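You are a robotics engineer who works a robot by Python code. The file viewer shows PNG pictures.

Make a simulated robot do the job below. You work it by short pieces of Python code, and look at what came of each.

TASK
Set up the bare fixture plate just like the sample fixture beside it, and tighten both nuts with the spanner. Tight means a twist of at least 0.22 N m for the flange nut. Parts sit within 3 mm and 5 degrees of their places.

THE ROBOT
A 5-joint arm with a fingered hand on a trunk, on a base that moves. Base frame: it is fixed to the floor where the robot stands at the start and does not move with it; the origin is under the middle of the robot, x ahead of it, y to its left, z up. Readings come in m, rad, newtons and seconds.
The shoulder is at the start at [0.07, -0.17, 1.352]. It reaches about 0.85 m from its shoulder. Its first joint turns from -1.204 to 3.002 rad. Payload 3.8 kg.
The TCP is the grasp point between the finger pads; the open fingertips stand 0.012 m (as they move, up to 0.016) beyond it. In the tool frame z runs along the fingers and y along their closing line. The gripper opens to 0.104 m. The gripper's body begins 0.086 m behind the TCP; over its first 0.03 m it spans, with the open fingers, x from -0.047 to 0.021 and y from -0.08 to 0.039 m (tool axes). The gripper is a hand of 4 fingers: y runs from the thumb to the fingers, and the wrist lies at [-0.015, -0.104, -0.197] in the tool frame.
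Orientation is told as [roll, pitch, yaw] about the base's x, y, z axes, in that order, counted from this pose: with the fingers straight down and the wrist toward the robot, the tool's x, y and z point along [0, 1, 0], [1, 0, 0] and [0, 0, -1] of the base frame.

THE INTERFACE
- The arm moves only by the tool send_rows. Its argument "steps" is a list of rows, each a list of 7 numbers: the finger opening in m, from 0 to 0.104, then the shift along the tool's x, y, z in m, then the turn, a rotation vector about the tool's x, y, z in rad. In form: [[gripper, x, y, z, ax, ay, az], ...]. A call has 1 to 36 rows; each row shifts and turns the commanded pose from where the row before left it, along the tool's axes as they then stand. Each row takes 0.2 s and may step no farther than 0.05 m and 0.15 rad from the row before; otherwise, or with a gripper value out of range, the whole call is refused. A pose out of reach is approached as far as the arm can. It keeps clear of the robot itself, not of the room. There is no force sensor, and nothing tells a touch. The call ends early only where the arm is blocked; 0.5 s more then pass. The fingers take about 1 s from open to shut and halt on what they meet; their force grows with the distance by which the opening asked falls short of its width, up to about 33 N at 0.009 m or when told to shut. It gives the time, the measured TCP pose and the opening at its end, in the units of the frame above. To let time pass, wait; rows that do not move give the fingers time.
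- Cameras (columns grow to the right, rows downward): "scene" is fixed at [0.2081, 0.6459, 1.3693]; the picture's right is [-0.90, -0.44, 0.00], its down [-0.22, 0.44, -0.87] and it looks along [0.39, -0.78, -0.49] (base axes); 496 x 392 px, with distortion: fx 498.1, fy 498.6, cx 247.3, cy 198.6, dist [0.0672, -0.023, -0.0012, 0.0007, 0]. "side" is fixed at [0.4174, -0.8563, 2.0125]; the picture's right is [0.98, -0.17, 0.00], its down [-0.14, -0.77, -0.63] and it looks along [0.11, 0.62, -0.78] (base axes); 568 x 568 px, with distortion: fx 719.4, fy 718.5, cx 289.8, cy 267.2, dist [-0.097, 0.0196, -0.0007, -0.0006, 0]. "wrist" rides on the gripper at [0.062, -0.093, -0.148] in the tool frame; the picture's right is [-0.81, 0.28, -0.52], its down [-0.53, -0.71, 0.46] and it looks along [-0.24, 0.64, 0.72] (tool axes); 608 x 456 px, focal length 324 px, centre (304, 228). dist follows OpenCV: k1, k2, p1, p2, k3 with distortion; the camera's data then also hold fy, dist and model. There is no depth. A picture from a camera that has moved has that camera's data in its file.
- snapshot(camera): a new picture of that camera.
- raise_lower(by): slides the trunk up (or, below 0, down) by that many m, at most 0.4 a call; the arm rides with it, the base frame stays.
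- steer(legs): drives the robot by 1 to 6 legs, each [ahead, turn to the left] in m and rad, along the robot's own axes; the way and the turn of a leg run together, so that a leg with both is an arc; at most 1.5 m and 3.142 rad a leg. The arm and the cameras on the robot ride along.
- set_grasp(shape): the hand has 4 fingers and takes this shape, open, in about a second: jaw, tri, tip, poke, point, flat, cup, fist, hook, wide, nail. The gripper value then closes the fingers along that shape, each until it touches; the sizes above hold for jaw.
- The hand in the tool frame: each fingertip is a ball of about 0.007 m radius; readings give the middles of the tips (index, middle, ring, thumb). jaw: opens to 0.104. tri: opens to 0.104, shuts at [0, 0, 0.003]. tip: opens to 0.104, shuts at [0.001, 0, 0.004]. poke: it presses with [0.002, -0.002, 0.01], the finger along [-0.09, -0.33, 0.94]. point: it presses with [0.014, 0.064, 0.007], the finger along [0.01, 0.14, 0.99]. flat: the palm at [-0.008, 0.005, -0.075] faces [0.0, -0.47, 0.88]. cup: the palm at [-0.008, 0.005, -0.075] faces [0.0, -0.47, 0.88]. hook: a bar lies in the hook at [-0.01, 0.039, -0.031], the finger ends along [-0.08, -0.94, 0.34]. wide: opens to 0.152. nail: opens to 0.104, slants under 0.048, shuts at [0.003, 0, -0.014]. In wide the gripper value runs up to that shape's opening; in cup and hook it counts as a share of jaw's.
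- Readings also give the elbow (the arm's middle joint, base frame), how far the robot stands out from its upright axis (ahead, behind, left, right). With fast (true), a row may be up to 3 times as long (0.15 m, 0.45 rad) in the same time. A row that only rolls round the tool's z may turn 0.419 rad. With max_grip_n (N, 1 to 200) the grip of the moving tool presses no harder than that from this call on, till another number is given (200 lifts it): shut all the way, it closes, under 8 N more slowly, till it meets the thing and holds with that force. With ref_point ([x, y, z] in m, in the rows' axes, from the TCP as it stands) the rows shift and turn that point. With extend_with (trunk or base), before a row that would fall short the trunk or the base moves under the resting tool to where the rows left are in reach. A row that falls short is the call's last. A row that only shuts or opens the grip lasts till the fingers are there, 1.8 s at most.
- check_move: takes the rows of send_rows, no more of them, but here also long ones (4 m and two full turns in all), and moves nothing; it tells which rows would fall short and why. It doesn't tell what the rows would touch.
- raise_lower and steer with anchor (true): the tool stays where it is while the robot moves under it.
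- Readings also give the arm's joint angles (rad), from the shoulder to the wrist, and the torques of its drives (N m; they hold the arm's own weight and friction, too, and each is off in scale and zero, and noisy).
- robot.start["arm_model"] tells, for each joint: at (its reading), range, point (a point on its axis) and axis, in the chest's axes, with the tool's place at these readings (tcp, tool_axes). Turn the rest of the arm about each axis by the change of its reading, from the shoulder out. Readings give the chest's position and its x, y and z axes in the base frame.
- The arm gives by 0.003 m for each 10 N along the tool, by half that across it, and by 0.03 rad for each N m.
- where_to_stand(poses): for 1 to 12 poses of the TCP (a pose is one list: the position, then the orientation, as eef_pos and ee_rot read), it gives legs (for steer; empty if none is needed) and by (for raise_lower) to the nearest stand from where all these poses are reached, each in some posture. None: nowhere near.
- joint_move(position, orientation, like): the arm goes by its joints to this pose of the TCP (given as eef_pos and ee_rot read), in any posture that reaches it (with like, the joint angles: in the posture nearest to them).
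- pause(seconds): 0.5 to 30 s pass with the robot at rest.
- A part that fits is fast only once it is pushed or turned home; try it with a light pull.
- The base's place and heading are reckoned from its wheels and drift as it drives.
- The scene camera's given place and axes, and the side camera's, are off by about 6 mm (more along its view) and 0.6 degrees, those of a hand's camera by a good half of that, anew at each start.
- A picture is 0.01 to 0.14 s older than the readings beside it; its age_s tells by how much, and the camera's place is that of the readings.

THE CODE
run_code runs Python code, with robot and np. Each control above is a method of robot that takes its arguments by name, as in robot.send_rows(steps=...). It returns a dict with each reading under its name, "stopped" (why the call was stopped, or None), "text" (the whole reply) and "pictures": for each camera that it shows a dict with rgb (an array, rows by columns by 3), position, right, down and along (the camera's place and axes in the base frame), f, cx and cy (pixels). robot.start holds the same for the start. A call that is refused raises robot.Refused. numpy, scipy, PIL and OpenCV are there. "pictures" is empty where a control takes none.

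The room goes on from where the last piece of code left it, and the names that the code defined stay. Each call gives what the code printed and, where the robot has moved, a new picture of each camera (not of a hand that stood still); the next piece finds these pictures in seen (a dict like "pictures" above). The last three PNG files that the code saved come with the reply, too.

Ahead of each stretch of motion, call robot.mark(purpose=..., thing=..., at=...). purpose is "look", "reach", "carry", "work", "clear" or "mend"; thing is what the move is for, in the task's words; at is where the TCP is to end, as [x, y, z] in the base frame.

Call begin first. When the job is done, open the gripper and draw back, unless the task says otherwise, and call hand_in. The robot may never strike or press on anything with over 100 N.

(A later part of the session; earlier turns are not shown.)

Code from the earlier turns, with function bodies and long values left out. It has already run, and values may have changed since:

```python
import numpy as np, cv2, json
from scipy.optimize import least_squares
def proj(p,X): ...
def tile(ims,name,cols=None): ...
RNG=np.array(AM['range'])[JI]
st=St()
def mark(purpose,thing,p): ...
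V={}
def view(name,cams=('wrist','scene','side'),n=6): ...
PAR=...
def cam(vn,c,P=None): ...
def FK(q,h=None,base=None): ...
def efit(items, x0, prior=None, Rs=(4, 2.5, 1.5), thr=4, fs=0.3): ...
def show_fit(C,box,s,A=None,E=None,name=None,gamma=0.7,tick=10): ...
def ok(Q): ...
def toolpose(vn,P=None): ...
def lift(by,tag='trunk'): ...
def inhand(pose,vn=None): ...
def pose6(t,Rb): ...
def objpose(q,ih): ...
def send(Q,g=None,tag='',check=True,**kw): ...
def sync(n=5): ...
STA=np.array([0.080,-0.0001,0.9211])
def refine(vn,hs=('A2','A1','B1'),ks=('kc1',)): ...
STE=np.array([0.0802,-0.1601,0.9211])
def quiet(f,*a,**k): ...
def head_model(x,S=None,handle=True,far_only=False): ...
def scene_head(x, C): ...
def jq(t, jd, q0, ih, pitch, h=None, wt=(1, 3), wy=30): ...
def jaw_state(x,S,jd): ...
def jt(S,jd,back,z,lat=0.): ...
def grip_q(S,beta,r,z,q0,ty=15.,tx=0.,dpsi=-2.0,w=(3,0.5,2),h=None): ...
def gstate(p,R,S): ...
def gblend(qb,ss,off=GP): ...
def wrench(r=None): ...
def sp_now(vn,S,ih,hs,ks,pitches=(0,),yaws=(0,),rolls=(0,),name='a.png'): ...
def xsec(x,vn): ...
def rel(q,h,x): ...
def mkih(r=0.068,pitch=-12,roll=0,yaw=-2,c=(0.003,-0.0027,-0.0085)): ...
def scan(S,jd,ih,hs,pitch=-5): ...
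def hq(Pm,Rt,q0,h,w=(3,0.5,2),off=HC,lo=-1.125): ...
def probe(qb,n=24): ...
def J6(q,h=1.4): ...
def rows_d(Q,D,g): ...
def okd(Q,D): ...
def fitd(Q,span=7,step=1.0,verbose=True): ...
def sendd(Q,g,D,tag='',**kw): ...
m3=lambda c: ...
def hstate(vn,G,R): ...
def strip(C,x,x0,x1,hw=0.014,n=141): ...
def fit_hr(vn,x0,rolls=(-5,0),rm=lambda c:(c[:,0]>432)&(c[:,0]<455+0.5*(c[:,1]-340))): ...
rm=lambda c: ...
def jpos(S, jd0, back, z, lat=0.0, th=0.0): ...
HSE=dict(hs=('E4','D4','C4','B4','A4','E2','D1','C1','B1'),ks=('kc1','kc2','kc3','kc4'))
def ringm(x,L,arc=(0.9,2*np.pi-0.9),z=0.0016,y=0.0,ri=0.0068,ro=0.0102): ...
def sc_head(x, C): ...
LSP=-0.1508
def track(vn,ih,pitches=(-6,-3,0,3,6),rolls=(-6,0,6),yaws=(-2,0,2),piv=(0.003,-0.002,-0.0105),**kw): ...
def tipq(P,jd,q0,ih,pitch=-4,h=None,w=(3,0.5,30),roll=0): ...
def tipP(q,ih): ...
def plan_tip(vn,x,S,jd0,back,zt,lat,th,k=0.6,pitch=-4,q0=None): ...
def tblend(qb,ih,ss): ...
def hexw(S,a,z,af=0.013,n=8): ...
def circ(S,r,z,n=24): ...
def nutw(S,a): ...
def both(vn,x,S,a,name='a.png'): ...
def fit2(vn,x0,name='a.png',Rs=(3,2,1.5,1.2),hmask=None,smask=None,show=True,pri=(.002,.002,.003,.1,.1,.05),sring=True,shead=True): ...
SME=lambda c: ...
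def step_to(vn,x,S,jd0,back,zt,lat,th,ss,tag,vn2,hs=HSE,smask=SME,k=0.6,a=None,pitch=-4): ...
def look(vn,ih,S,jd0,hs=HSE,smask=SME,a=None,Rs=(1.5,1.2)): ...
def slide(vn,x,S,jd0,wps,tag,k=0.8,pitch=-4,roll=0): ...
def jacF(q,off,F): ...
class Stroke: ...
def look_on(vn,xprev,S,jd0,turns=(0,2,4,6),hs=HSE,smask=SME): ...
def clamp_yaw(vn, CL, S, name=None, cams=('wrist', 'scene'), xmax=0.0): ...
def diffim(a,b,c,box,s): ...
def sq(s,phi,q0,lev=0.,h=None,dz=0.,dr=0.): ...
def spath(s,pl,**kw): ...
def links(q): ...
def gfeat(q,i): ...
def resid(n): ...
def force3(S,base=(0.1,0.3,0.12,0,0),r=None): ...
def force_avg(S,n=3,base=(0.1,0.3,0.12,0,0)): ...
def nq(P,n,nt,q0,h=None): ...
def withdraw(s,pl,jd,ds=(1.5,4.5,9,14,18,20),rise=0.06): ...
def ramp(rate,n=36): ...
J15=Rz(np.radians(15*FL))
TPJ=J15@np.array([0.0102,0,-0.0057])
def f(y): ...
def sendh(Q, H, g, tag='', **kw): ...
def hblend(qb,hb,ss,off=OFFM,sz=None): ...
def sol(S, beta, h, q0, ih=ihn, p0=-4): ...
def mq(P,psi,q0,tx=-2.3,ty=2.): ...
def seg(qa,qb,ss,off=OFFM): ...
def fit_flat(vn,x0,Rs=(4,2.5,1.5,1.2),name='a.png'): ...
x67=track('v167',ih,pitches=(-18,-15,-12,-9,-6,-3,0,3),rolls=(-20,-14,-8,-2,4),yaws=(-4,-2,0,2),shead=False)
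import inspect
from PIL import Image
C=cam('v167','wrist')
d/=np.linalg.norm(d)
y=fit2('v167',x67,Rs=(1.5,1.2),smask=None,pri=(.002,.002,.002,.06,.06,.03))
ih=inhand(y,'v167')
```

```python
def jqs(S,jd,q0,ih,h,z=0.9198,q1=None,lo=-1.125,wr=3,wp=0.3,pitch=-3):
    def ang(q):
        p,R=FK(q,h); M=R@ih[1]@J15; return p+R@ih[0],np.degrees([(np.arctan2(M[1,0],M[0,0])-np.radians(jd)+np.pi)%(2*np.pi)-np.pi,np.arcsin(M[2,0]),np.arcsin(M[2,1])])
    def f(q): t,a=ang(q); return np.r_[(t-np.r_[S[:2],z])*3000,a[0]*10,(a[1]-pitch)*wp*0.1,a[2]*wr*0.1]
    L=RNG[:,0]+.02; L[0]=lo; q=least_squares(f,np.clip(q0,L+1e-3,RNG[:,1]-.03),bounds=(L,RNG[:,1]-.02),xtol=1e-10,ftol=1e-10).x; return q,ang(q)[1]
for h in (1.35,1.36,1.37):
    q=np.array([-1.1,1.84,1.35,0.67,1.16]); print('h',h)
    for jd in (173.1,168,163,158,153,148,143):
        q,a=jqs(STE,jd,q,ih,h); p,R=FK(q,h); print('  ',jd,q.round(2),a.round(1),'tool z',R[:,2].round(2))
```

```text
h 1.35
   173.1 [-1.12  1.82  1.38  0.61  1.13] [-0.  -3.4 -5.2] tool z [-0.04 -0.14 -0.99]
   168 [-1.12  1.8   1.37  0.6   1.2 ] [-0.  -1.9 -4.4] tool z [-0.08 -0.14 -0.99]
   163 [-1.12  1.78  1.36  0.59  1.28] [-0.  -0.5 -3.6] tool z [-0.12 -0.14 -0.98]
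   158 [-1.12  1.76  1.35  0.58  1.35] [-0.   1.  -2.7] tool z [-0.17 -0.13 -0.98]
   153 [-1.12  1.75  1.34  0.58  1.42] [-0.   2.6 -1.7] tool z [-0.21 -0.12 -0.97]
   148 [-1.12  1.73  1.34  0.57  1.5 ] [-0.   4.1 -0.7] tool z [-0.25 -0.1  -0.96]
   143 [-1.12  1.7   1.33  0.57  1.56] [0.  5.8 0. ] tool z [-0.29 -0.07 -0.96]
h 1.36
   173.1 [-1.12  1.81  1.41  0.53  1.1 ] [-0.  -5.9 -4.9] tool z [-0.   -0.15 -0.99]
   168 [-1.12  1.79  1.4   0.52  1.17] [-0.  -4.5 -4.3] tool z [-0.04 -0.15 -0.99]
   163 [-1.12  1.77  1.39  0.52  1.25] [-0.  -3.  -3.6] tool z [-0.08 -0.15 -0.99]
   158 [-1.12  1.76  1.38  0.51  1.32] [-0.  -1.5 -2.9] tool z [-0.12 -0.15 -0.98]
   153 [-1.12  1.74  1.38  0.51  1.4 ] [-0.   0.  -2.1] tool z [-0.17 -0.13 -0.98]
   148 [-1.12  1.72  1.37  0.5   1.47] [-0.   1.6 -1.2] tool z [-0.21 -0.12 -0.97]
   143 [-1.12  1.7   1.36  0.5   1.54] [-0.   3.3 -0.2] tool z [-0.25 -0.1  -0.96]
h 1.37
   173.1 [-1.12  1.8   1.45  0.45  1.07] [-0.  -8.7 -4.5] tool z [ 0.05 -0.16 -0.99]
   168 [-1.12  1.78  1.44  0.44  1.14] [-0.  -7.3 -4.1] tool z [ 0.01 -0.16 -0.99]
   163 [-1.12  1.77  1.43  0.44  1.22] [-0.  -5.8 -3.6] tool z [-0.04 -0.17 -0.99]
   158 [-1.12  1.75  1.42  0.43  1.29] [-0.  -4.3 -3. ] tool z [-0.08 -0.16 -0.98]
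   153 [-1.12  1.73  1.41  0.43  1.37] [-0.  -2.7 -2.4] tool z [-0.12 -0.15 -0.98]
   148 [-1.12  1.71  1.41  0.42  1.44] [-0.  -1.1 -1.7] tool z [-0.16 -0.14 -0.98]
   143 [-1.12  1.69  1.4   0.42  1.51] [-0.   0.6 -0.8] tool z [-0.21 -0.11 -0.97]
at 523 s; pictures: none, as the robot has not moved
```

```python
for wr in (3,1):
  for h in (1.20,1.24,1.28,1.32,1.36,1.39):
    q=np.array([-0.9,2.1,1.5,0.7,1.16]); print('h',h,'wr',wr)
    for jd in (199.4,187,175,163,151,140):
        q,a=jqs(STA,jd,q,ih,h,wr=wr,wp=1); p,R=FK(q,h); print('  ',jd,q.round(2),a.round(1),'tool z',R[:,2].round(2))
```

```text
h 1.2 wr 3
   199.4 [-0.98  2.39  1.4   0.91  1.32] [ 0.   1.  -0.3] tool z [-0.02 -0.25 -0.97]
   187 [-0.97  2.32  1.4   0.87  1.48] [ 0.   3.6 -0.4] tool z [-0.12 -0.24 -0.96]
   175 [-0.95  2.23  1.4   0.85  1.63] [ 0.   7.2 -0.3] tool z [-0.23 -0.21 -0.95]
   163 [-0.93  2.14  1.41  0.82  1.78] [ 0.  11.8 -0.1] tool z [-0.34 -0.14 -0.93]
   151 [-0.9   2.03  1.43  0.79  1.92] [ 0.  17.6  0.4] tool z [-0.44 -0.03 -0.9 ]
   140 [-0.86  1.9   1.45  0.76  2.03] [ 0.  24.1  1.2] tool z [-0.52  0.11 -0.84]
h 1.24 wr 3
   199.4 [-1.01  2.38  1.49  0.7   1.26] [-0.  -5.   0.2] tool z [ 0.08 -0.22 -0.97]
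   187 [-1.    2.31  1.47  0.68  1.42] [ 0.  -2.3 -0. ] tool z [-0.02 -0.23 -0.97]
   175 [-0.99  2.24  1.47  0.66  1.58] [ 0.   1.2 -0.2] tool z [-0.13 -0.22 -0.97]
   163 [-0.98  2.15  1.47  0.64  1.72] [ 0.   5.5 -0.2] tool z [-0.24 -0.16 -0.96]
   151 [-0.95  2.05  1.48  0.61  1.86] [ 0.  10.8  0.1] tool z [-0.35 -0.07 -0.94]
   140 [-0.92  1.93  1.51  0.58  1.97] [ 0.  16.7  0.5] tool z [-0.43  0.05 -0.9 ]
h 1.28 wr 3
   199.4 [-1.03  2.37  1.6   0.43  1.2 ] [ -0.  -13.    1.3] tool z [ 0.21 -0.19 -0.96]
   187 [-1.03  2.31  1.58  0.43  1.37] [-0.  -9.9  0.6] tool z [ 0.11 -0.23 -0.97]
   175 [-1.03  2.25  1.56  0.43  1.53] [-0.  -6.2  0.2] tool z [-0.   -0.23 -0.97]
   163 [-1.03  2.18  1.55  0.42  1.68] [ 0. -2. -0.] tool z [-0.12 -0.2  -0.97]
   151 [-1.01  2.09  1.56  0.4   1.82] [ 0.   2.8 -0.1] tool z [-0.23 -0.14 -0.96]
   140 [-0.99  1.98  1.58  0.37  1.93] [0.  7.9 0.1] tool z [-0.32 -0.04 -0.95]
h 1.32 wr 3
   199.4 [-1.09  2.4   1.71  0.13  1.19] [ -0.  -21.5   5.5] tool z [ 0.36 -0.22 -0.91]
   187 [-1.09  2.35  1.69  0.12  1.34] [ -0.  -19.3   3.1] tool z [ 0.27 -0.25 -0.93]
   175 [-1.09  2.29  1.67  0.14  1.49] [ -0.  -15.7   1.6] tool z [ 0.15 -0.27 -0.95]
   163 [-1.09  2.23  1.65  0.14  1.65] [ -0.  -11.4   0.7] tool z [ 0.03 -0.26 -0.96]
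   151 [-1.08  2.15  1.65  0.14  1.8 ] [-0.  -6.9  0.2] tool z [-0.09 -0.22 -0.97]
   140 [-1.07  2.07  1.66  0.11  1.93] [ 0.  -2.5 -0. ] tool z [-0.18 -0.15 -0.97]
h 1.36 wr 3
   199.4 [-1.12  2.41  1.92 -0.36  1.15] [ -0.3 -35.9   8.1] tool z [ 0.57 -0.22 -0.79]
   187 [-1.12  2.37  1.91 -0.39  1.28] [ -0.3 -35.1   4.5] tool z [ 0.51 -0.26 -0.82]
   175 [-1.12  2.33  1.91 -0.42  1.42] [ -0.2 -33.4   1.1] tool z [ 0.43 -0.29 -0.85]
   163 [-1.12  2.28  1.9  -0.44  1.55] [ -0.1 -30.6  -2.2] tool z [ 0.35 -0.3  -0.89]
   151 [-1.12  2.22  1.9  -0.46  1.7 ] [ -0.1 -26.6  -5. ] tool z [ 0.25 -0.29 -0.92]
   140 [-1.12  2.16  1.9  -0.48  1.84] [ -0. -22.  -7.] tool z [ 0.16 -0.26 -0.95]
h 1.39 wr 3
   199.4 [-1.12  2.38  1.92 -0.36  1.12] [ -1.  -35.3   7.8] tool z [ 0.56 -0.22 -0.8 ]
   187 [-1.12  2.34  1.91 -0.39  1.26] [ -0.9 -34.6   4.4] tool z [ 0.5  -0.27 -0.83]
   175 [-1.12  2.29  1.91 -0.41  1.39] [ -0.8 -32.8   1.1] tool z [ 0.42 -0.3  -0.86]
   163 [-1.12  2.24  1.9  -0.43  1.53] [ -0.6 -30.1  -2.1] tool z [ 0.34 -0.31 -0.89]
   151 [-1.12  2.18  1.9  -0.46  1.67] [ -0.5 -26.3  -4.8] tool z [ 0.25 -0.3  -0.92]
   140 [-1.12  2.12  1.9  -0.48  1.8 ] [ -0.3 -21.9  -6.7] tool z [ 0.15 -0.27 -0.95]
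h 1.2 wr 1
   199.4 [-0.96  2.37  1.42  0.88  1.3 ] [ 0.  -0.3 -2. ] tool z [-0.01 -0.21 -0.98]
   187 [-0.94  2.28  1.42  0.85  1.45] [ 0.   2.4 -2.7] tool z [-0.1  -0.2  -0.97]
   175 [-0.93  2.2   1.42  0.82  1.61] [ 0.   6.5 -2.6] tool z [-0.21 -0.17 -0.96]
   163 [-0.92  2.13  1.41  0.81  1.77] [ 0.  11.7 -1. ] tool z [-0.33 -0.12 -0.94]
   151 [-0.92  2.06  1.41  0.81  1.94] [ 0.  17.3  2.8] tool z [-0.46 -0.07 -0.89]
   140 [-0.94  2.02  1.4   0.83  2.09] [ 0.  21.7  7.9] tool z [-0.56 -0.01 -0.83]
h 1.24 wr 1
   199.4 [-1.02  2.39  1.47  0.72  1.28] [-0.  -4.2  1.1] tool z [ 0.07 -0.24 -0.97]
   187 [-1.    2.31  1.48  0.67  1.42] [ 0.  -2.5 -0.3] tool z [-0.02 -0.23 -0.97]
   175 [-0.98  2.22  1.48  0.64  1.56] [ 0.   0.7 -1.4] tool z [-0.12 -0.2  -0.97]
   163 [-0.96  2.13  1.48  0.62  1.71] [ 0.   5.3 -1.4] tool z [-0.23 -0.15 -0.96]
   151 [-0.96  2.05  1.48  0.62  1.87] [ 0.  10.8  0.5] tool z [-0.35 -0.08 -0.93]
   140 [-0.96  1.99  1.48  0.62  2.02] [ 0.  15.8  4.1] tool z [-0.46 -0.01 -0.89]
h 1.28 wr 1
   199.4 [-1.11  2.45  1.5   0.55  1.29] [-0.  -7.9  5.7] tool z [ 0.15 -0.29 -0.94]
   187 [-1.08  2.36  1.52  0.5   1.42] [-0.  -7.4  3.6] tool z [ 0.07 -0.28 -0.96]
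   175 [-1.05  2.27  1.54  0.45  1.55] [-0.  -5.5  1.4] tool z [-0.02 -0.25 -0.97]
   163 [-1.02  2.17  1.55  0.41  1.67] [ 0.  -2.1 -0.3] tool z [-0.11 -0.2  -0.97]
   151 [-1.    2.07  1.57  0.39  1.81] [ 0.   2.7 -0.8] tool z [-0.22 -0.13 -0.97]
   140 [-0.99  1.99  1.57  0.37  1.94] [0.  7.9 0.5] tool z [-0.32 -0.04 -0.95]
h 1.32 wr 1
   199.4 [-1.12  2.44  1.65  0.22  1.24] [ -0.  -18.1   6.9] tool z [ 0.31 -0.26 -0.91]
   187 [-1.12  2.39  1.62  0.22  1.4 ] [ -0.  -15.9   5.3] tool z [ 0.21 -0.3  -0.93]
   175 [-1.12  2.33  1.6   0.22  1.55] [ -0.  -12.9   4.3] tool z [ 0.1  -0.31 -0.94]
   163 [-1.12  2.27  1.59  0.23  1.71] [-0.  -9.2  3.8] tool z [-0.02 -0.3  -0.95]
   151 [-1.1   2.17  1.62  0.17  1.83] [-0.  -6.2  1.5] tool z [-0.11 -0.23 -0.97]
   140 [-1.06  2.07  1.66  0.11  1.93] [ 0.  -2.5 -0.2] tool z [-0.18 -0.15 -0.97]
h 1.36 wr 1
   199.4 [-1.12  2.41  1.92 -0.36  1.15] [ -0.3 -35.9   8.1] tool z [ 0.57 -0.22 -0.79]
   187 [-1.12  2.37  1.91 -0.39  1.28] [ -0.3 -35.1   4.5] tool z [ 0.51 -0.26 -0.82]
   175 [-1.12  2.33  1.91 -0.42  1.42] [ -0.2 -33.4   1.1] tool z [ 0.43 -0.29 -0.85]
   163 [-1.12  2.28  1.9  -0.44  1.55] [ -0.1 -30.6  -2.2] tool z [ 0.35 -0.3  -0.89]
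   151 [-1.12  2.22  1.9  -0.46  1.7 ] [ -0.1 -26.6  -5. ] tool z [ 0.25 -0.29 -0.92]
   140 [-1.12  2.16  1.9  -0.48  1.83] [ -0.  -22.1  -7. ] tool z [ 0.16 -0.26 -0.95]
h 1.39 wr 1
   199.4 [-1.12  2.38  1.92 -0.36  1.12] [ -1.  -35.3   7.8] tool z [ 0.56 -0.22 -0.8 ]
   187 [-1.12  2.34  1.91 -0.39  1.26] [ -0.9 -34.6   4.4] tool z [ 0.5  -0.27 -0.83]
   175 [-1.12  2.29  1.91 -0.41  1.39] [ -0.8 -32.8   1.1] tool z [ 0.42 -0.3  -0.86]
   163 [-1.12  2.24  1.9  -0.43  1.53] [ -0.6 -30.1  -2.1] tool z [ 0.34 -0.31 -0.89]
   151 [-1.12  2.18  1.9  -0.46  1.67] [ -0.5 -26.3  -4.8] tool z [ 0.25 -0.3  -0.92]
   140 [-1.12  2.12  1.9  -0.48  1.8 ] [ -0.3 -21.9  -6.7] tool z [ 0.15 -0.27 -0.95]
at 523 s; pictures: none, as the robot has not moved
```

```python
print(TPJ)
ihE=ih
qh=tipq(jt(STE,173.1,0.024-0.0102,0.940,0.004),173.1,np.array([-1.12,1.81,1.41,0.53,1.1]),ihE,pitch=-4,h=1.362); print(qh, jaw_state(pose6(*(lambda p,R:(p+R@ihE[0],R@ihE[1]))(*FK(qh,1.362))),STE,173.1))
print(FK(qh,1.362)[0])
mark('carry','spanner to the flange nut at E3',FK(qh,1.362)[0])
r=lift(1.362-st.h); print(st.q,st.h,r['opening'],r['fingertips'])
Q=tblend(qh,ihE,[0.06,0.18,0.34,0.5,0.66,0.82,0.94,1.0])
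for q in Q: print(q.round(3),jaw_state(objpose(q,ihE),STE,173.1))
print(ok(Q))
```

```text
[ 0.0099 -0.0026 -0.0057]
[-1.1319  1.8489  1.2818  0.6992  1.157 ] back 23.9 lat(centre) 4.1 lat(tips) 4.1 | yaw err -0.0 pitch -3.2 roll -4.1 | tip bottoms 939.5 940.5 centre bottom 940.6
[ 0.1704 -0.1595  0.9402]
[trunk] t=524.8 stop=None eef=[0.6553, 0.0721, 0.9826] open=0.007 dq=[ 0.0025  0.0007  0.0058 -0.0036  0.0023] chest=[0.0174, 0.0042, 1.3592] odo=[0.0198, 0.0046, 1.198]
[-0.812, 0.128]
sync: reported-projected [-0.4  0.5  0.5 -0.6 -0.1 -0.2] projected-read [ 1.3  0.4 -0.2 -2.7  1.  -0.1]
[-1.0632  1.7049  1.0012  1.1515  1.067 ] 1.3592 0.007 [[0.0031, 0.0096, -0.013], [-0.0075, -0.0033, -0.0572], [-0.0251, -0.0052, -0.0634], [0.0015, -0.0136, -0.0143]]
[-1.068  1.713  1.018  1.127  1.073] back 39.3 lat(centre) 59.5 lat(tips) 59.7 | yaw err 1.2 pitch 3.3 roll -12.9 | tip bottoms 984.9 987.9 centre bottom 985.8
[-1.078  1.729  1.051  1.077  1.084] back 37.3 lat(centre) 52.4 lat(tips) 52.6 | yaw err 1.0 pitch 2.9 roll -11.7 | tip bottoms 978.8 981.5 centre bottom 979.6
[-1.09   1.752  1.095  1.009  1.099] back 34.7 lat(centre) 43.0 lat(tips) 43.2 | yaw err 0.8 pitch 2.1 roll -10.1 | tip bottoms 970.6 972.9 centre bottom 971.4
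[-1.102  1.774  1.14   0.939  1.114] back 32.1 lat(centre) 33.6 lat(tips) 33.7 | yaw err 0.6 pitch 1.1 roll -8.6 | tip bottoms 962.4 964.4 centre bottom 963.2
[-1.112  1.798  1.184  0.866  1.128] back 29.5 lat(centre) 24.2 lat(tips) 24.2 | yaw err 0.3 pitch -0.0 roll -7.1 | tip bottoms 954.2 955.8 centre bottom 955.0
[-1.122  1.821  1.23   0.789  1.142] back 26.9 lat(centre) 14.7 lat(tips) 14.8 | yaw err 0.2 pitch -1.4 roll -5.7 | tip bottoms 946.0 947.3 centre bottom 946.9
[-1.129  1.84   1.264  0.73   1.152] back 24.9 lat(centre) 7.7 lat(tips) 7.7 | yaw err 0.0 pitch -2.6 roll -4.6 | tip bottoms 939.8 940.9 centre bottom 940.8
[-1.132  1.849  1.282  0.699  1.157] back 23.9 lat(centre) 4.1 lat(tips) 4.1 | yaw err -0.0 pitch -3.2 roll -4.1 | tip bottoms 936.7 937.7 centre bottom 937.8
every row is in reach
at 525 s; pictures: scene, wrist, side
```

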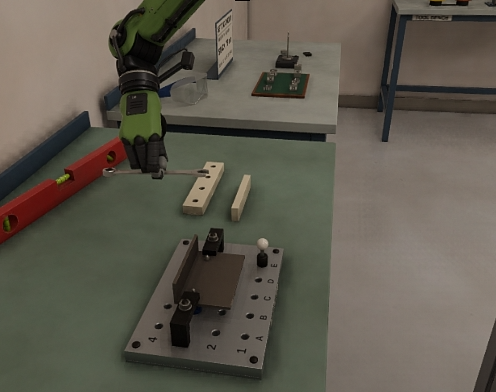

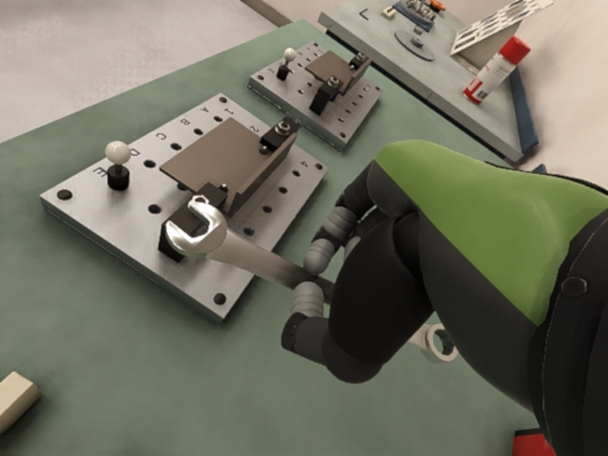

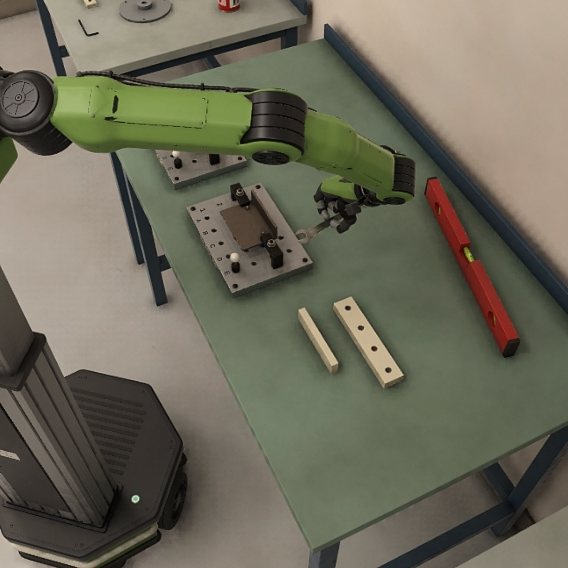

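```python
view('v168'); quiet(refine,'v168',**HSE); print(PAR['Dv168'])
x68=track('v168',ihE,pitches=(-3,0,3),rolls=(-6,0,6),yaws=(-2,0,2),shead=True)
def showsp(vn,x,name='a.png'):
    Cw,Cs=cam(vn,'wrist'),cam(vn,'scene'); A=np.vstack([head_model(x,handle=False)[0],ringm(x,LSP)[0]]); ims=[]
    for C,hw,s in ((Cw,36,11),(Cs,14,28)):
        for P in (x[:3],ringm(x,LSP)[0].mean(0)):
            u,w=proj(C,P)[0].round().astype(int); ims.append(show_fit(C,(u-hw,w-hw,u+hw,w+hw),s,A,gamma=.6,tick=10))
    tile(ims,name,2)
showsp('v168',x68); print(jaw_state(x68,STE,173.1)); print(V['v168']['r']['fingertips'])
```

```text
[ 0.0003 -0.0004 -0.0006  0.0003 -0.0033 -0.0002]
v168 res 0.20 n 268 [ 0.1133 -0.2309  0.9936]
   r 65.4 centre-mid y 2.5 z 5.0 | pitch -8.9 roll -6.2 yaw -1.0| idx edge-ball [-2.6  3.6] thumb edge-ball [7.5 6.4] sep 23.3
back 41.3 lat(centre) 65.7 lat(tips) 66.0 | yaw err 1.9 pitch 1.4 roll -8.8 | tip bottoms 987.2 989.3 centre bottom 988.0
[[0.0031, 0.0096, -0.013], [-0.0075, -0.0033, -0.0572], [-0.0251, -0.0052, -0.0634], [0.0015, -0.0136, -0.0143]]
at 525 s; pictures: a.png
```

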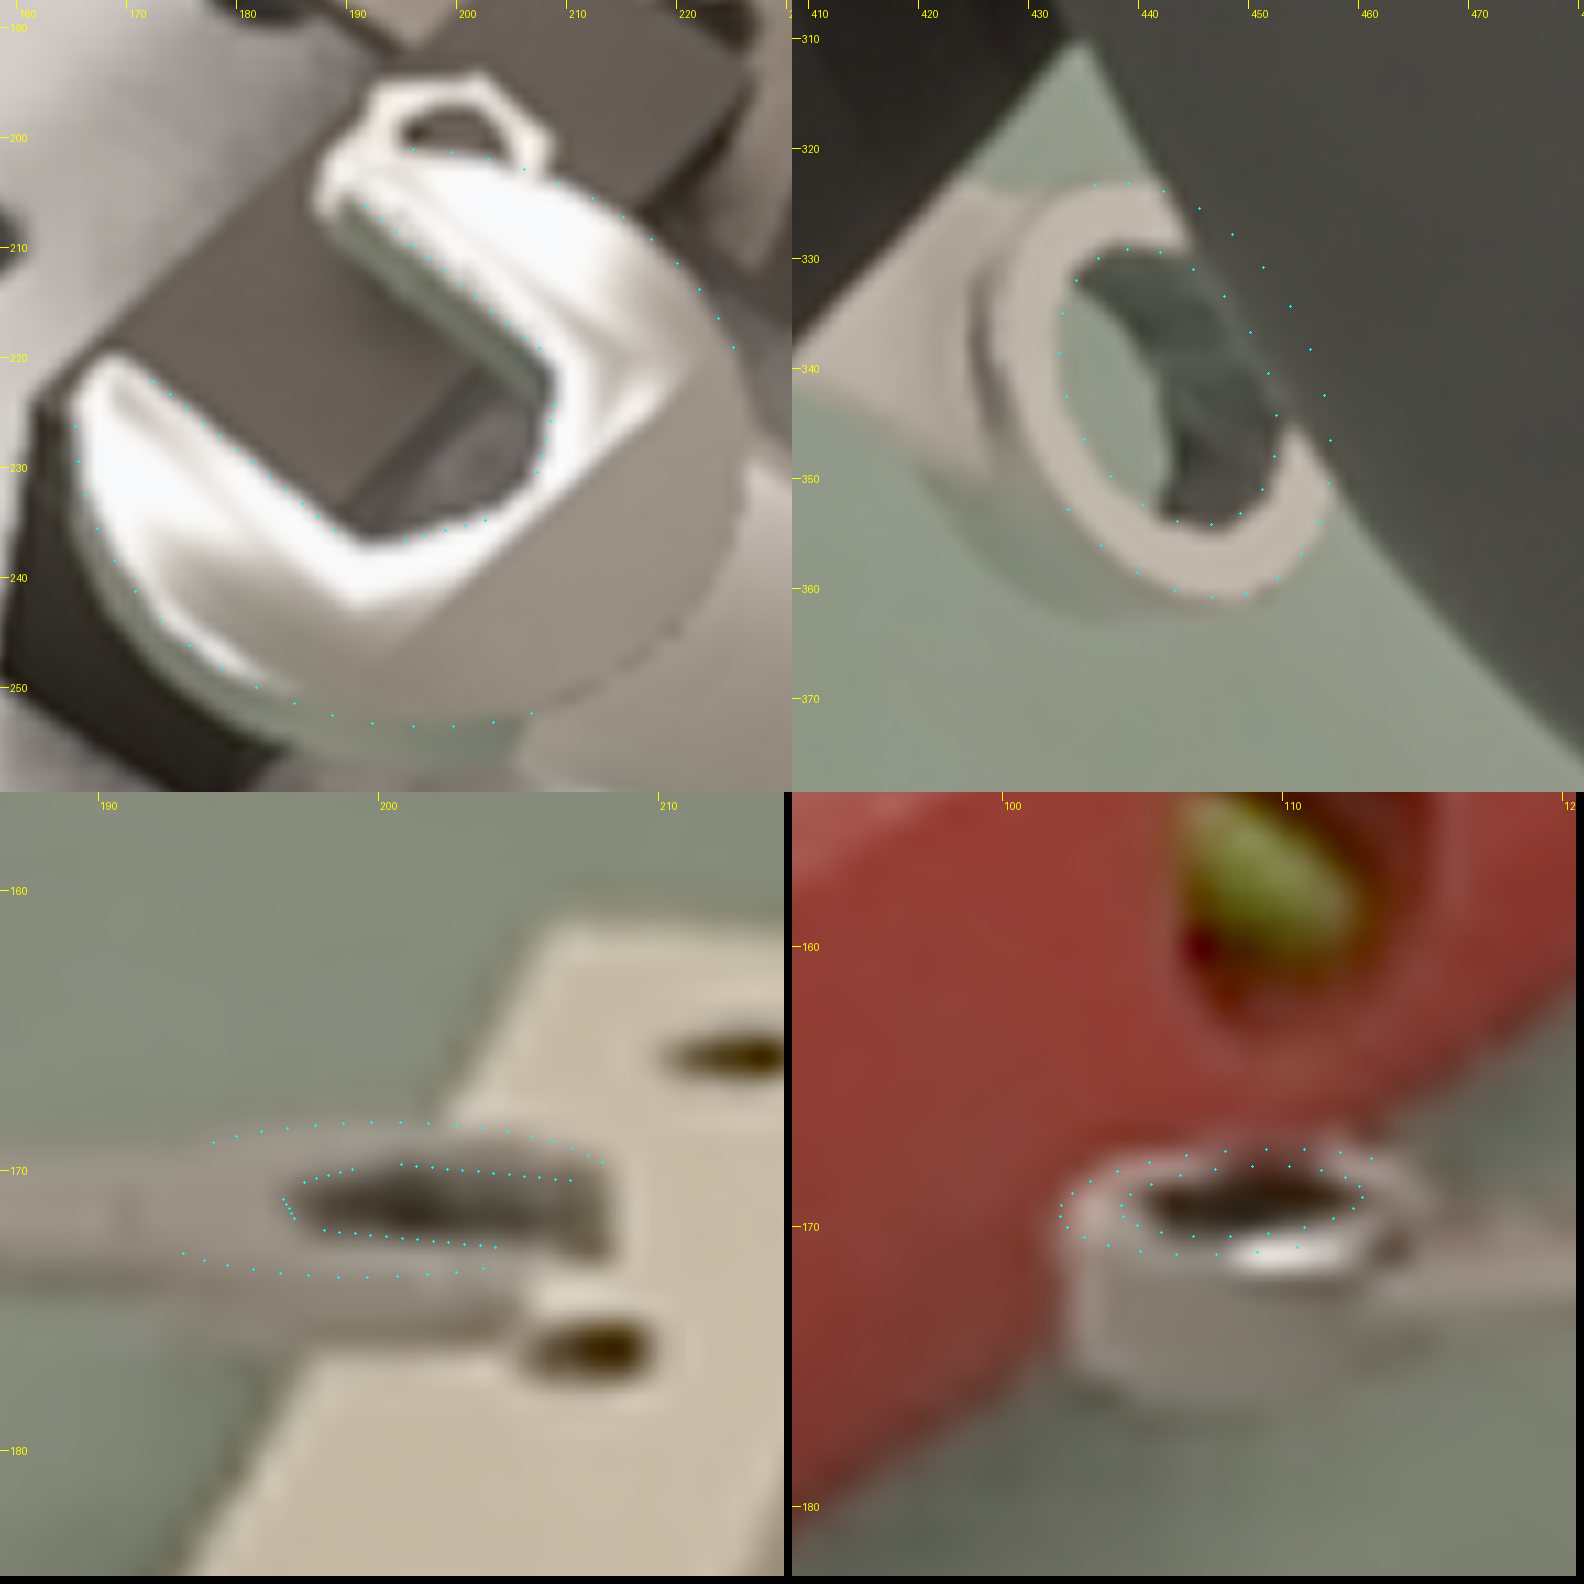

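```python
ihE=inhand(x68,'v168')
q=np.array([-1.1,1.84,1.35,0.67,1.16])
for jd in (173.1,163,153,143):
    q,a=jqs(STE,jd,q,ihE,st.h,wp=1); print('  ',jd,q.round(2),a.round(1))
qb,_=plan_tip('v168',x68,STE,173.1,0.023,0.928,0.004,0,q0=np.array([-1.12,1.81,1.41,0.53,1.1]))
print(qb)
Q=tblend(qb,ihE,[0.05,0.16,0.32,0.5,0.68,0.84,0.95,1.0])
for q in Q: print(q.round(3),jaw_state(objpose(q,ihE),STE,173.1))
print(ok(Q))
```

```text
173.1 [-1.12  1.81  1.41  0.54  1.11] [-0.  -7.4  0.1]
   163 [-1.11  1.75  1.39  0.52  1.24] [-0.  -4.6  0. ]
   153 [-1.09  1.68  1.38  0.51  1.36] [ 0.  -1.2  0. ]
   143 [-1.06  1.61  1.36  0.51  1.48] [0.  2.8 0.1]
model offset [-0.3  0.4  0.8] lag [ 0.5  1.3 -0.3]
planned back 22.7 lat(centre) 4.0 lat(tips) 4.0 | yaw err -0.0 pitch -6.8 roll 0.0 | tip bottoms 928.0 928.0 centre bottom 929.2
[-1.1171  1.8244  1.3178  0.6395  1.1367]
[-1.067  1.711  1.016  1.129  1.071] back 40.3 lat(centre) 61.0 lat(tips) 61.3 | yaw err 1.8 pitch 1.2 roll -8.1 | tip bottoms 984.9 986.7 centre bottom 985.6
[-1.074  1.723  1.05   1.079  1.08 ] back 38.3 lat(centre) 54.3 lat(tips) 54.5 | yaw err 1.6 pitch 0.7 roll -7.1 | tip bottoms 978.4 980.0 centre bottom 979.1
[-1.085  1.742  1.099  1.004  1.092] back 35.3 lat(centre) 44.5 lat(tips) 44.7 | yaw err 1.3 pitch -0.2 roll -5.6 | tip bottoms 968.9 970.2 centre bottom 969.6
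[-1.095  1.763  1.154  0.916  1.105] back 32.0 lat(centre) 33.5 lat(tips) 33.6 | yaw err 0.9 pitch -1.5 roll -4.1 | tip bottoms 958.3 959.2 centre bottom 959.0
[-1.103  1.784  1.211  0.822  1.117] back 28.6 lat(centre) 22.5 lat(tips) 22.6 | yaw err 0.6 pitch -3.1 roll -2.6 | tip bottoms 947.6 948.2 centre bottom 948.5
[-1.11   1.804  1.263  0.734  1.127] back 25.6 lat(centre) 12.7 lat(tips) 12.7 | yaw err 0.3 pitch -4.8 roll -1.3 | tip bottoms 938.1 938.4 centre bottom 939.1
[-1.115  1.818  1.301  0.67   1.134] back 23.5 lat(centre) 5.9 lat(tips) 6.0 | yaw err 0.1 pitch -6.1 roll -0.4 | tip bottoms 931.6 931.7 centre bottom 932.8
[-1.117  1.824  1.318  0.639  1.137] back 22.6 lat(centre) 2.9 lat(tips) 2.9 | yaw err -0.0 pitch -6.8 roll 0.0 | tip bottoms 928.7 928.7 centre bottom 929.9
every row is in reach
at 525 s; pictures: scene, wrist, side
```

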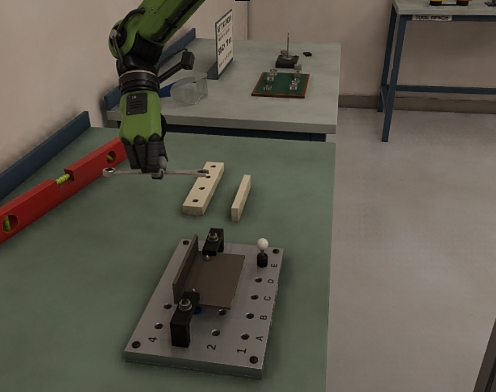

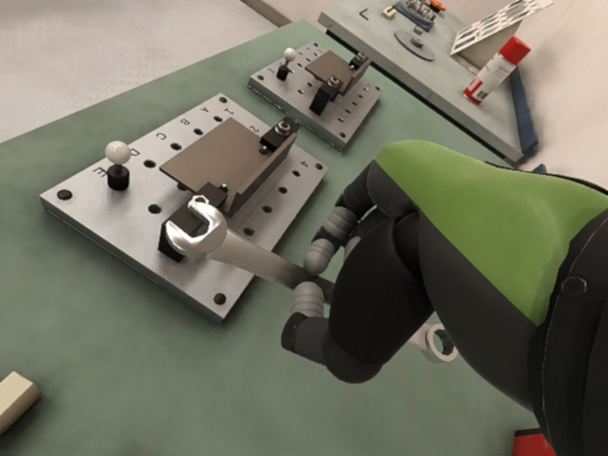

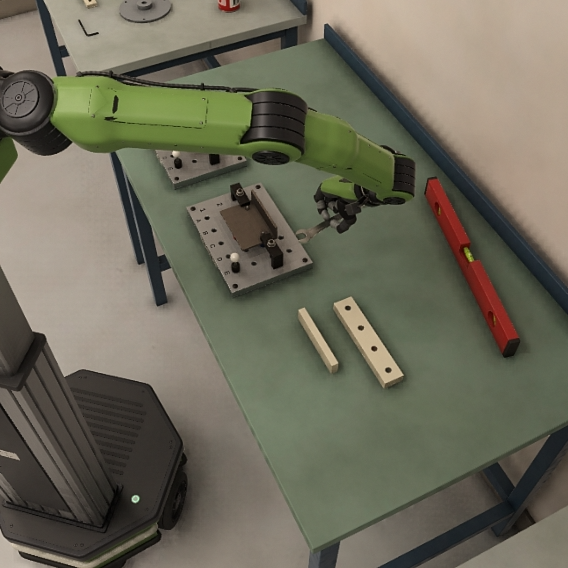

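```python
r=send(Q,0.0,tag='to nut E (2nd)'); print(r['fingertips'][0],r['fingertips'][3],r['opening'],wrench().round(2))
x69=look('v169',ihE,STE,173.1,Rs=(2.5,1.5,1.2))
```

```text
[to nut E (2nd)] t=526.8 stop=None eef=[0.6271, 0.126, 0.9307] open=0.007 dq=[ 0.0001 -0.0044 -0.0018  0.0045 -0.0037] chest=[0.0155, 0.0049, 1.3592] odo=[0.0198, 0.0046, 1.198]
   reached-planned mm [-0.7 -1.4 -0.3]
[0.0031, 0.0096, -0.013] [0.0015, -0.0136, -0.0143] 0.007 [ 7.01  7.2  -2.19  0.2   0.08]
D [ 0.0002  0.0005  0.0006  0.0015 -0.0019  0.0008]
rigid : back 22.2 lat(centre) 3.9 lat(tips) 3.9 | yaw err 0.0 pitch -6.8 roll -0.2 | tip bottoms 928.9 928.9 centre bottom 930.1
v169 res 0.37 n 230 [ 0.101  -0.1635  0.9244]
   r 65.8 centre-mid y 5.6 z 10.3 | pitch -13.6 roll -18.2 yaw 0.8| idx edge-ball [0.2 7.5] thumb edge-ball [10.9 13. ] sep 23.3
fitted: back 21.6 lat(centre) -0.0 lat(tips) -0.2 | yaw err -0.9 pitch -8.4 roll -13.2 | tip bottoms 915.9 919.0 centre bottom 918.9
at 527 s; pictures: scene, wrist, side, a.png
```

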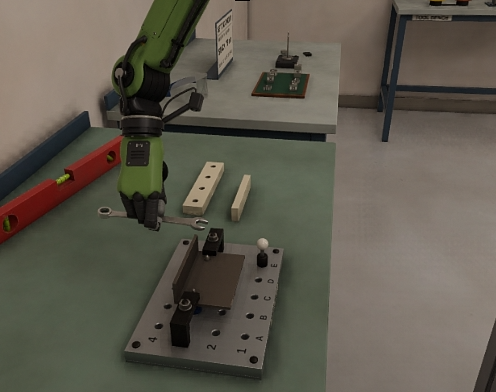

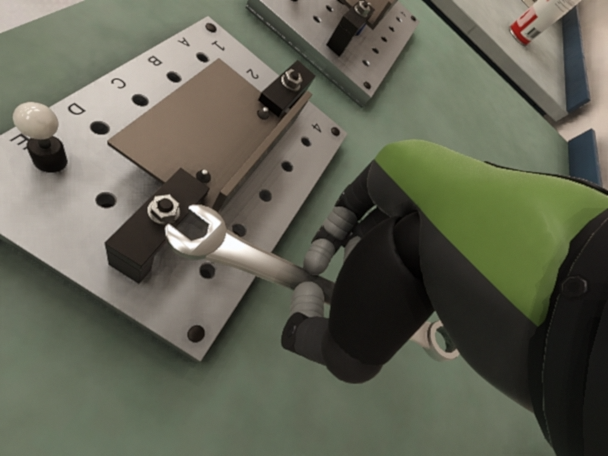

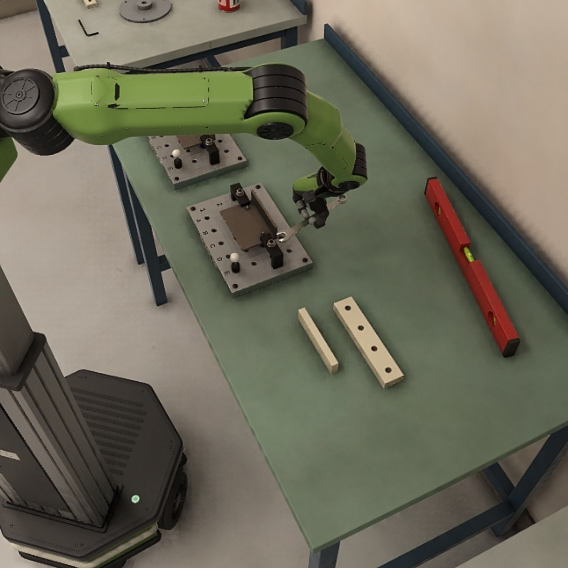

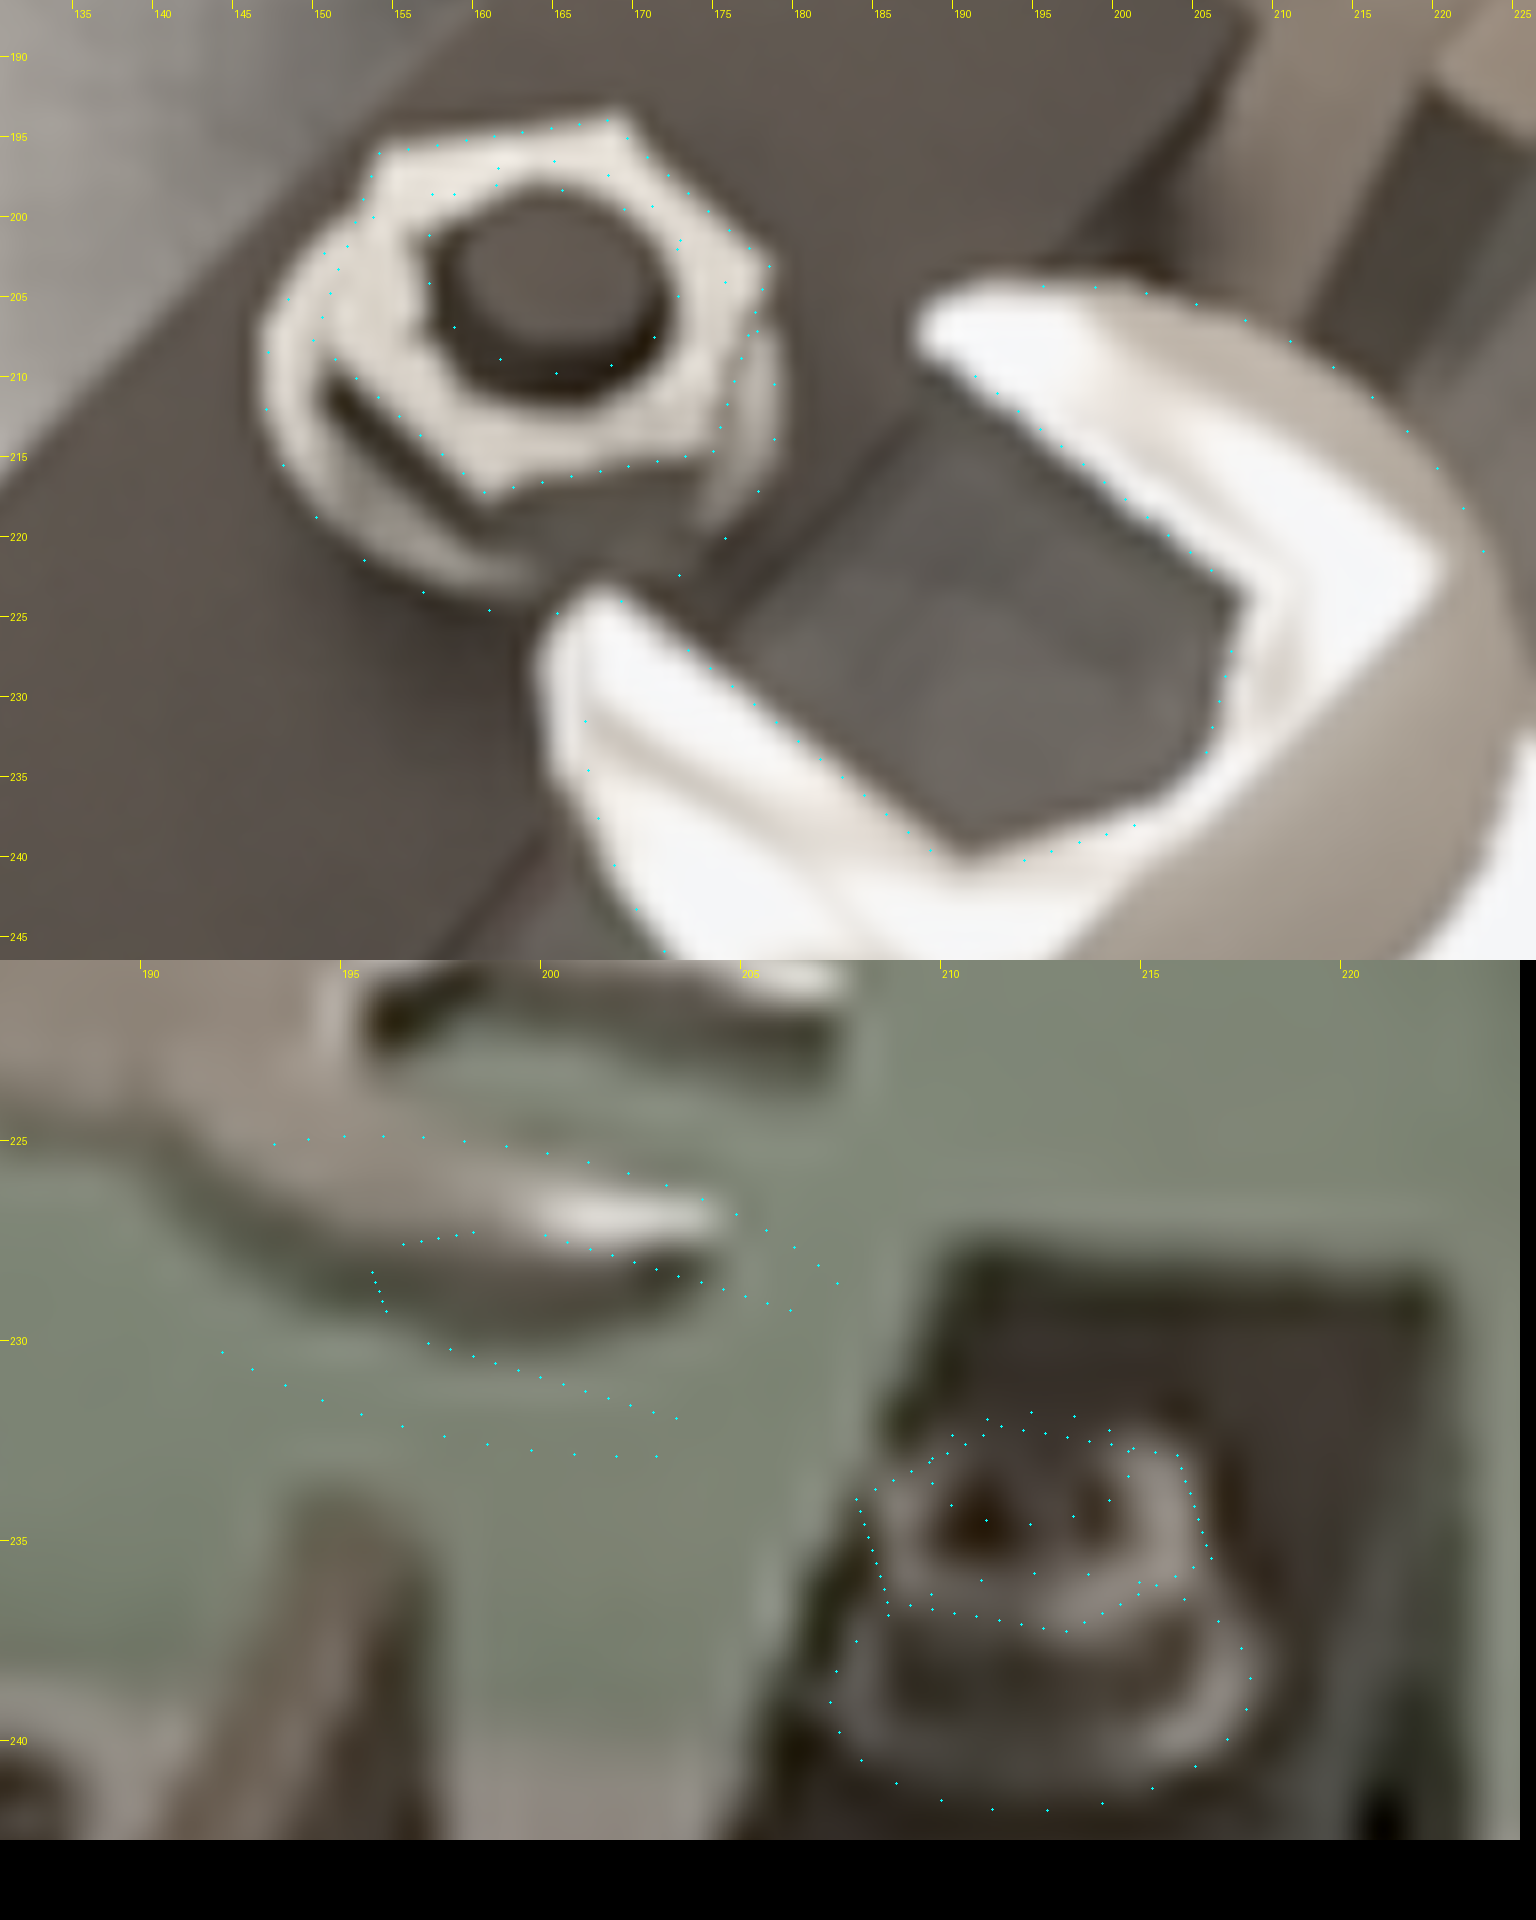

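```python
xp=pose6(*(lambda p,R:(p+R@ihE[0],R@ihE[1]))(*toolpose('v169')))
showsp('v169',xp,'b.png')
def fit3(vn,x0,smask=None,pri=(.001,.001,.001,.04,.04,.03),Rs=(1.5,1.2,1.0),show=True,hmask=None):
    Cw,Cs=cam(vn,'wrist'),cam(vn,'scene')
    its=[(Cw,lambda x,C:head_model(x,handle=False),hmask),(Cw,lambda x,C:ringm(x,LSP),None),(Cs,lambda x,C:ringm(x,LSP,arc=(2.0,4.6)),None)]+[(Cs,lambda x,C:head_model(x,handle=False),smask)]*2
    y=efit(its,x0,list(pri),Rs=Rs,thr=3); fit3.sc=efit.res+0.005*(200-efit.n)
    if show: print(vn,'res %.2f n %d'%(efit.res,efit.n),y[:3].round(4)); print('  ',xsec(y,vn))
    return y
x69=fit3('v169',xp); print(jaw_state(x69,STE,173.1)); showsp('v169',x69,'a.png')
```

```text
v169 res 0.23 n 267 [ 0.1017 -0.1675  0.9343]
   r 65.3 centre-mid y 2.2 z 5.0 | pitch -10.3 roll -5.0 yaw -1.5| idx edge-ball [-2.8  3.8] thumb edge-ball [7.2 6.2] sep 23.3
back 22.8 lat(centre) 4.8 lat(tips) 4.9 | yaw err 0.7 pitch -8.4 roll 0.6 | tip bottoms 927.2 927.1 centre bottom 928.7
at 527 s; pictures: b.png, a.png
```

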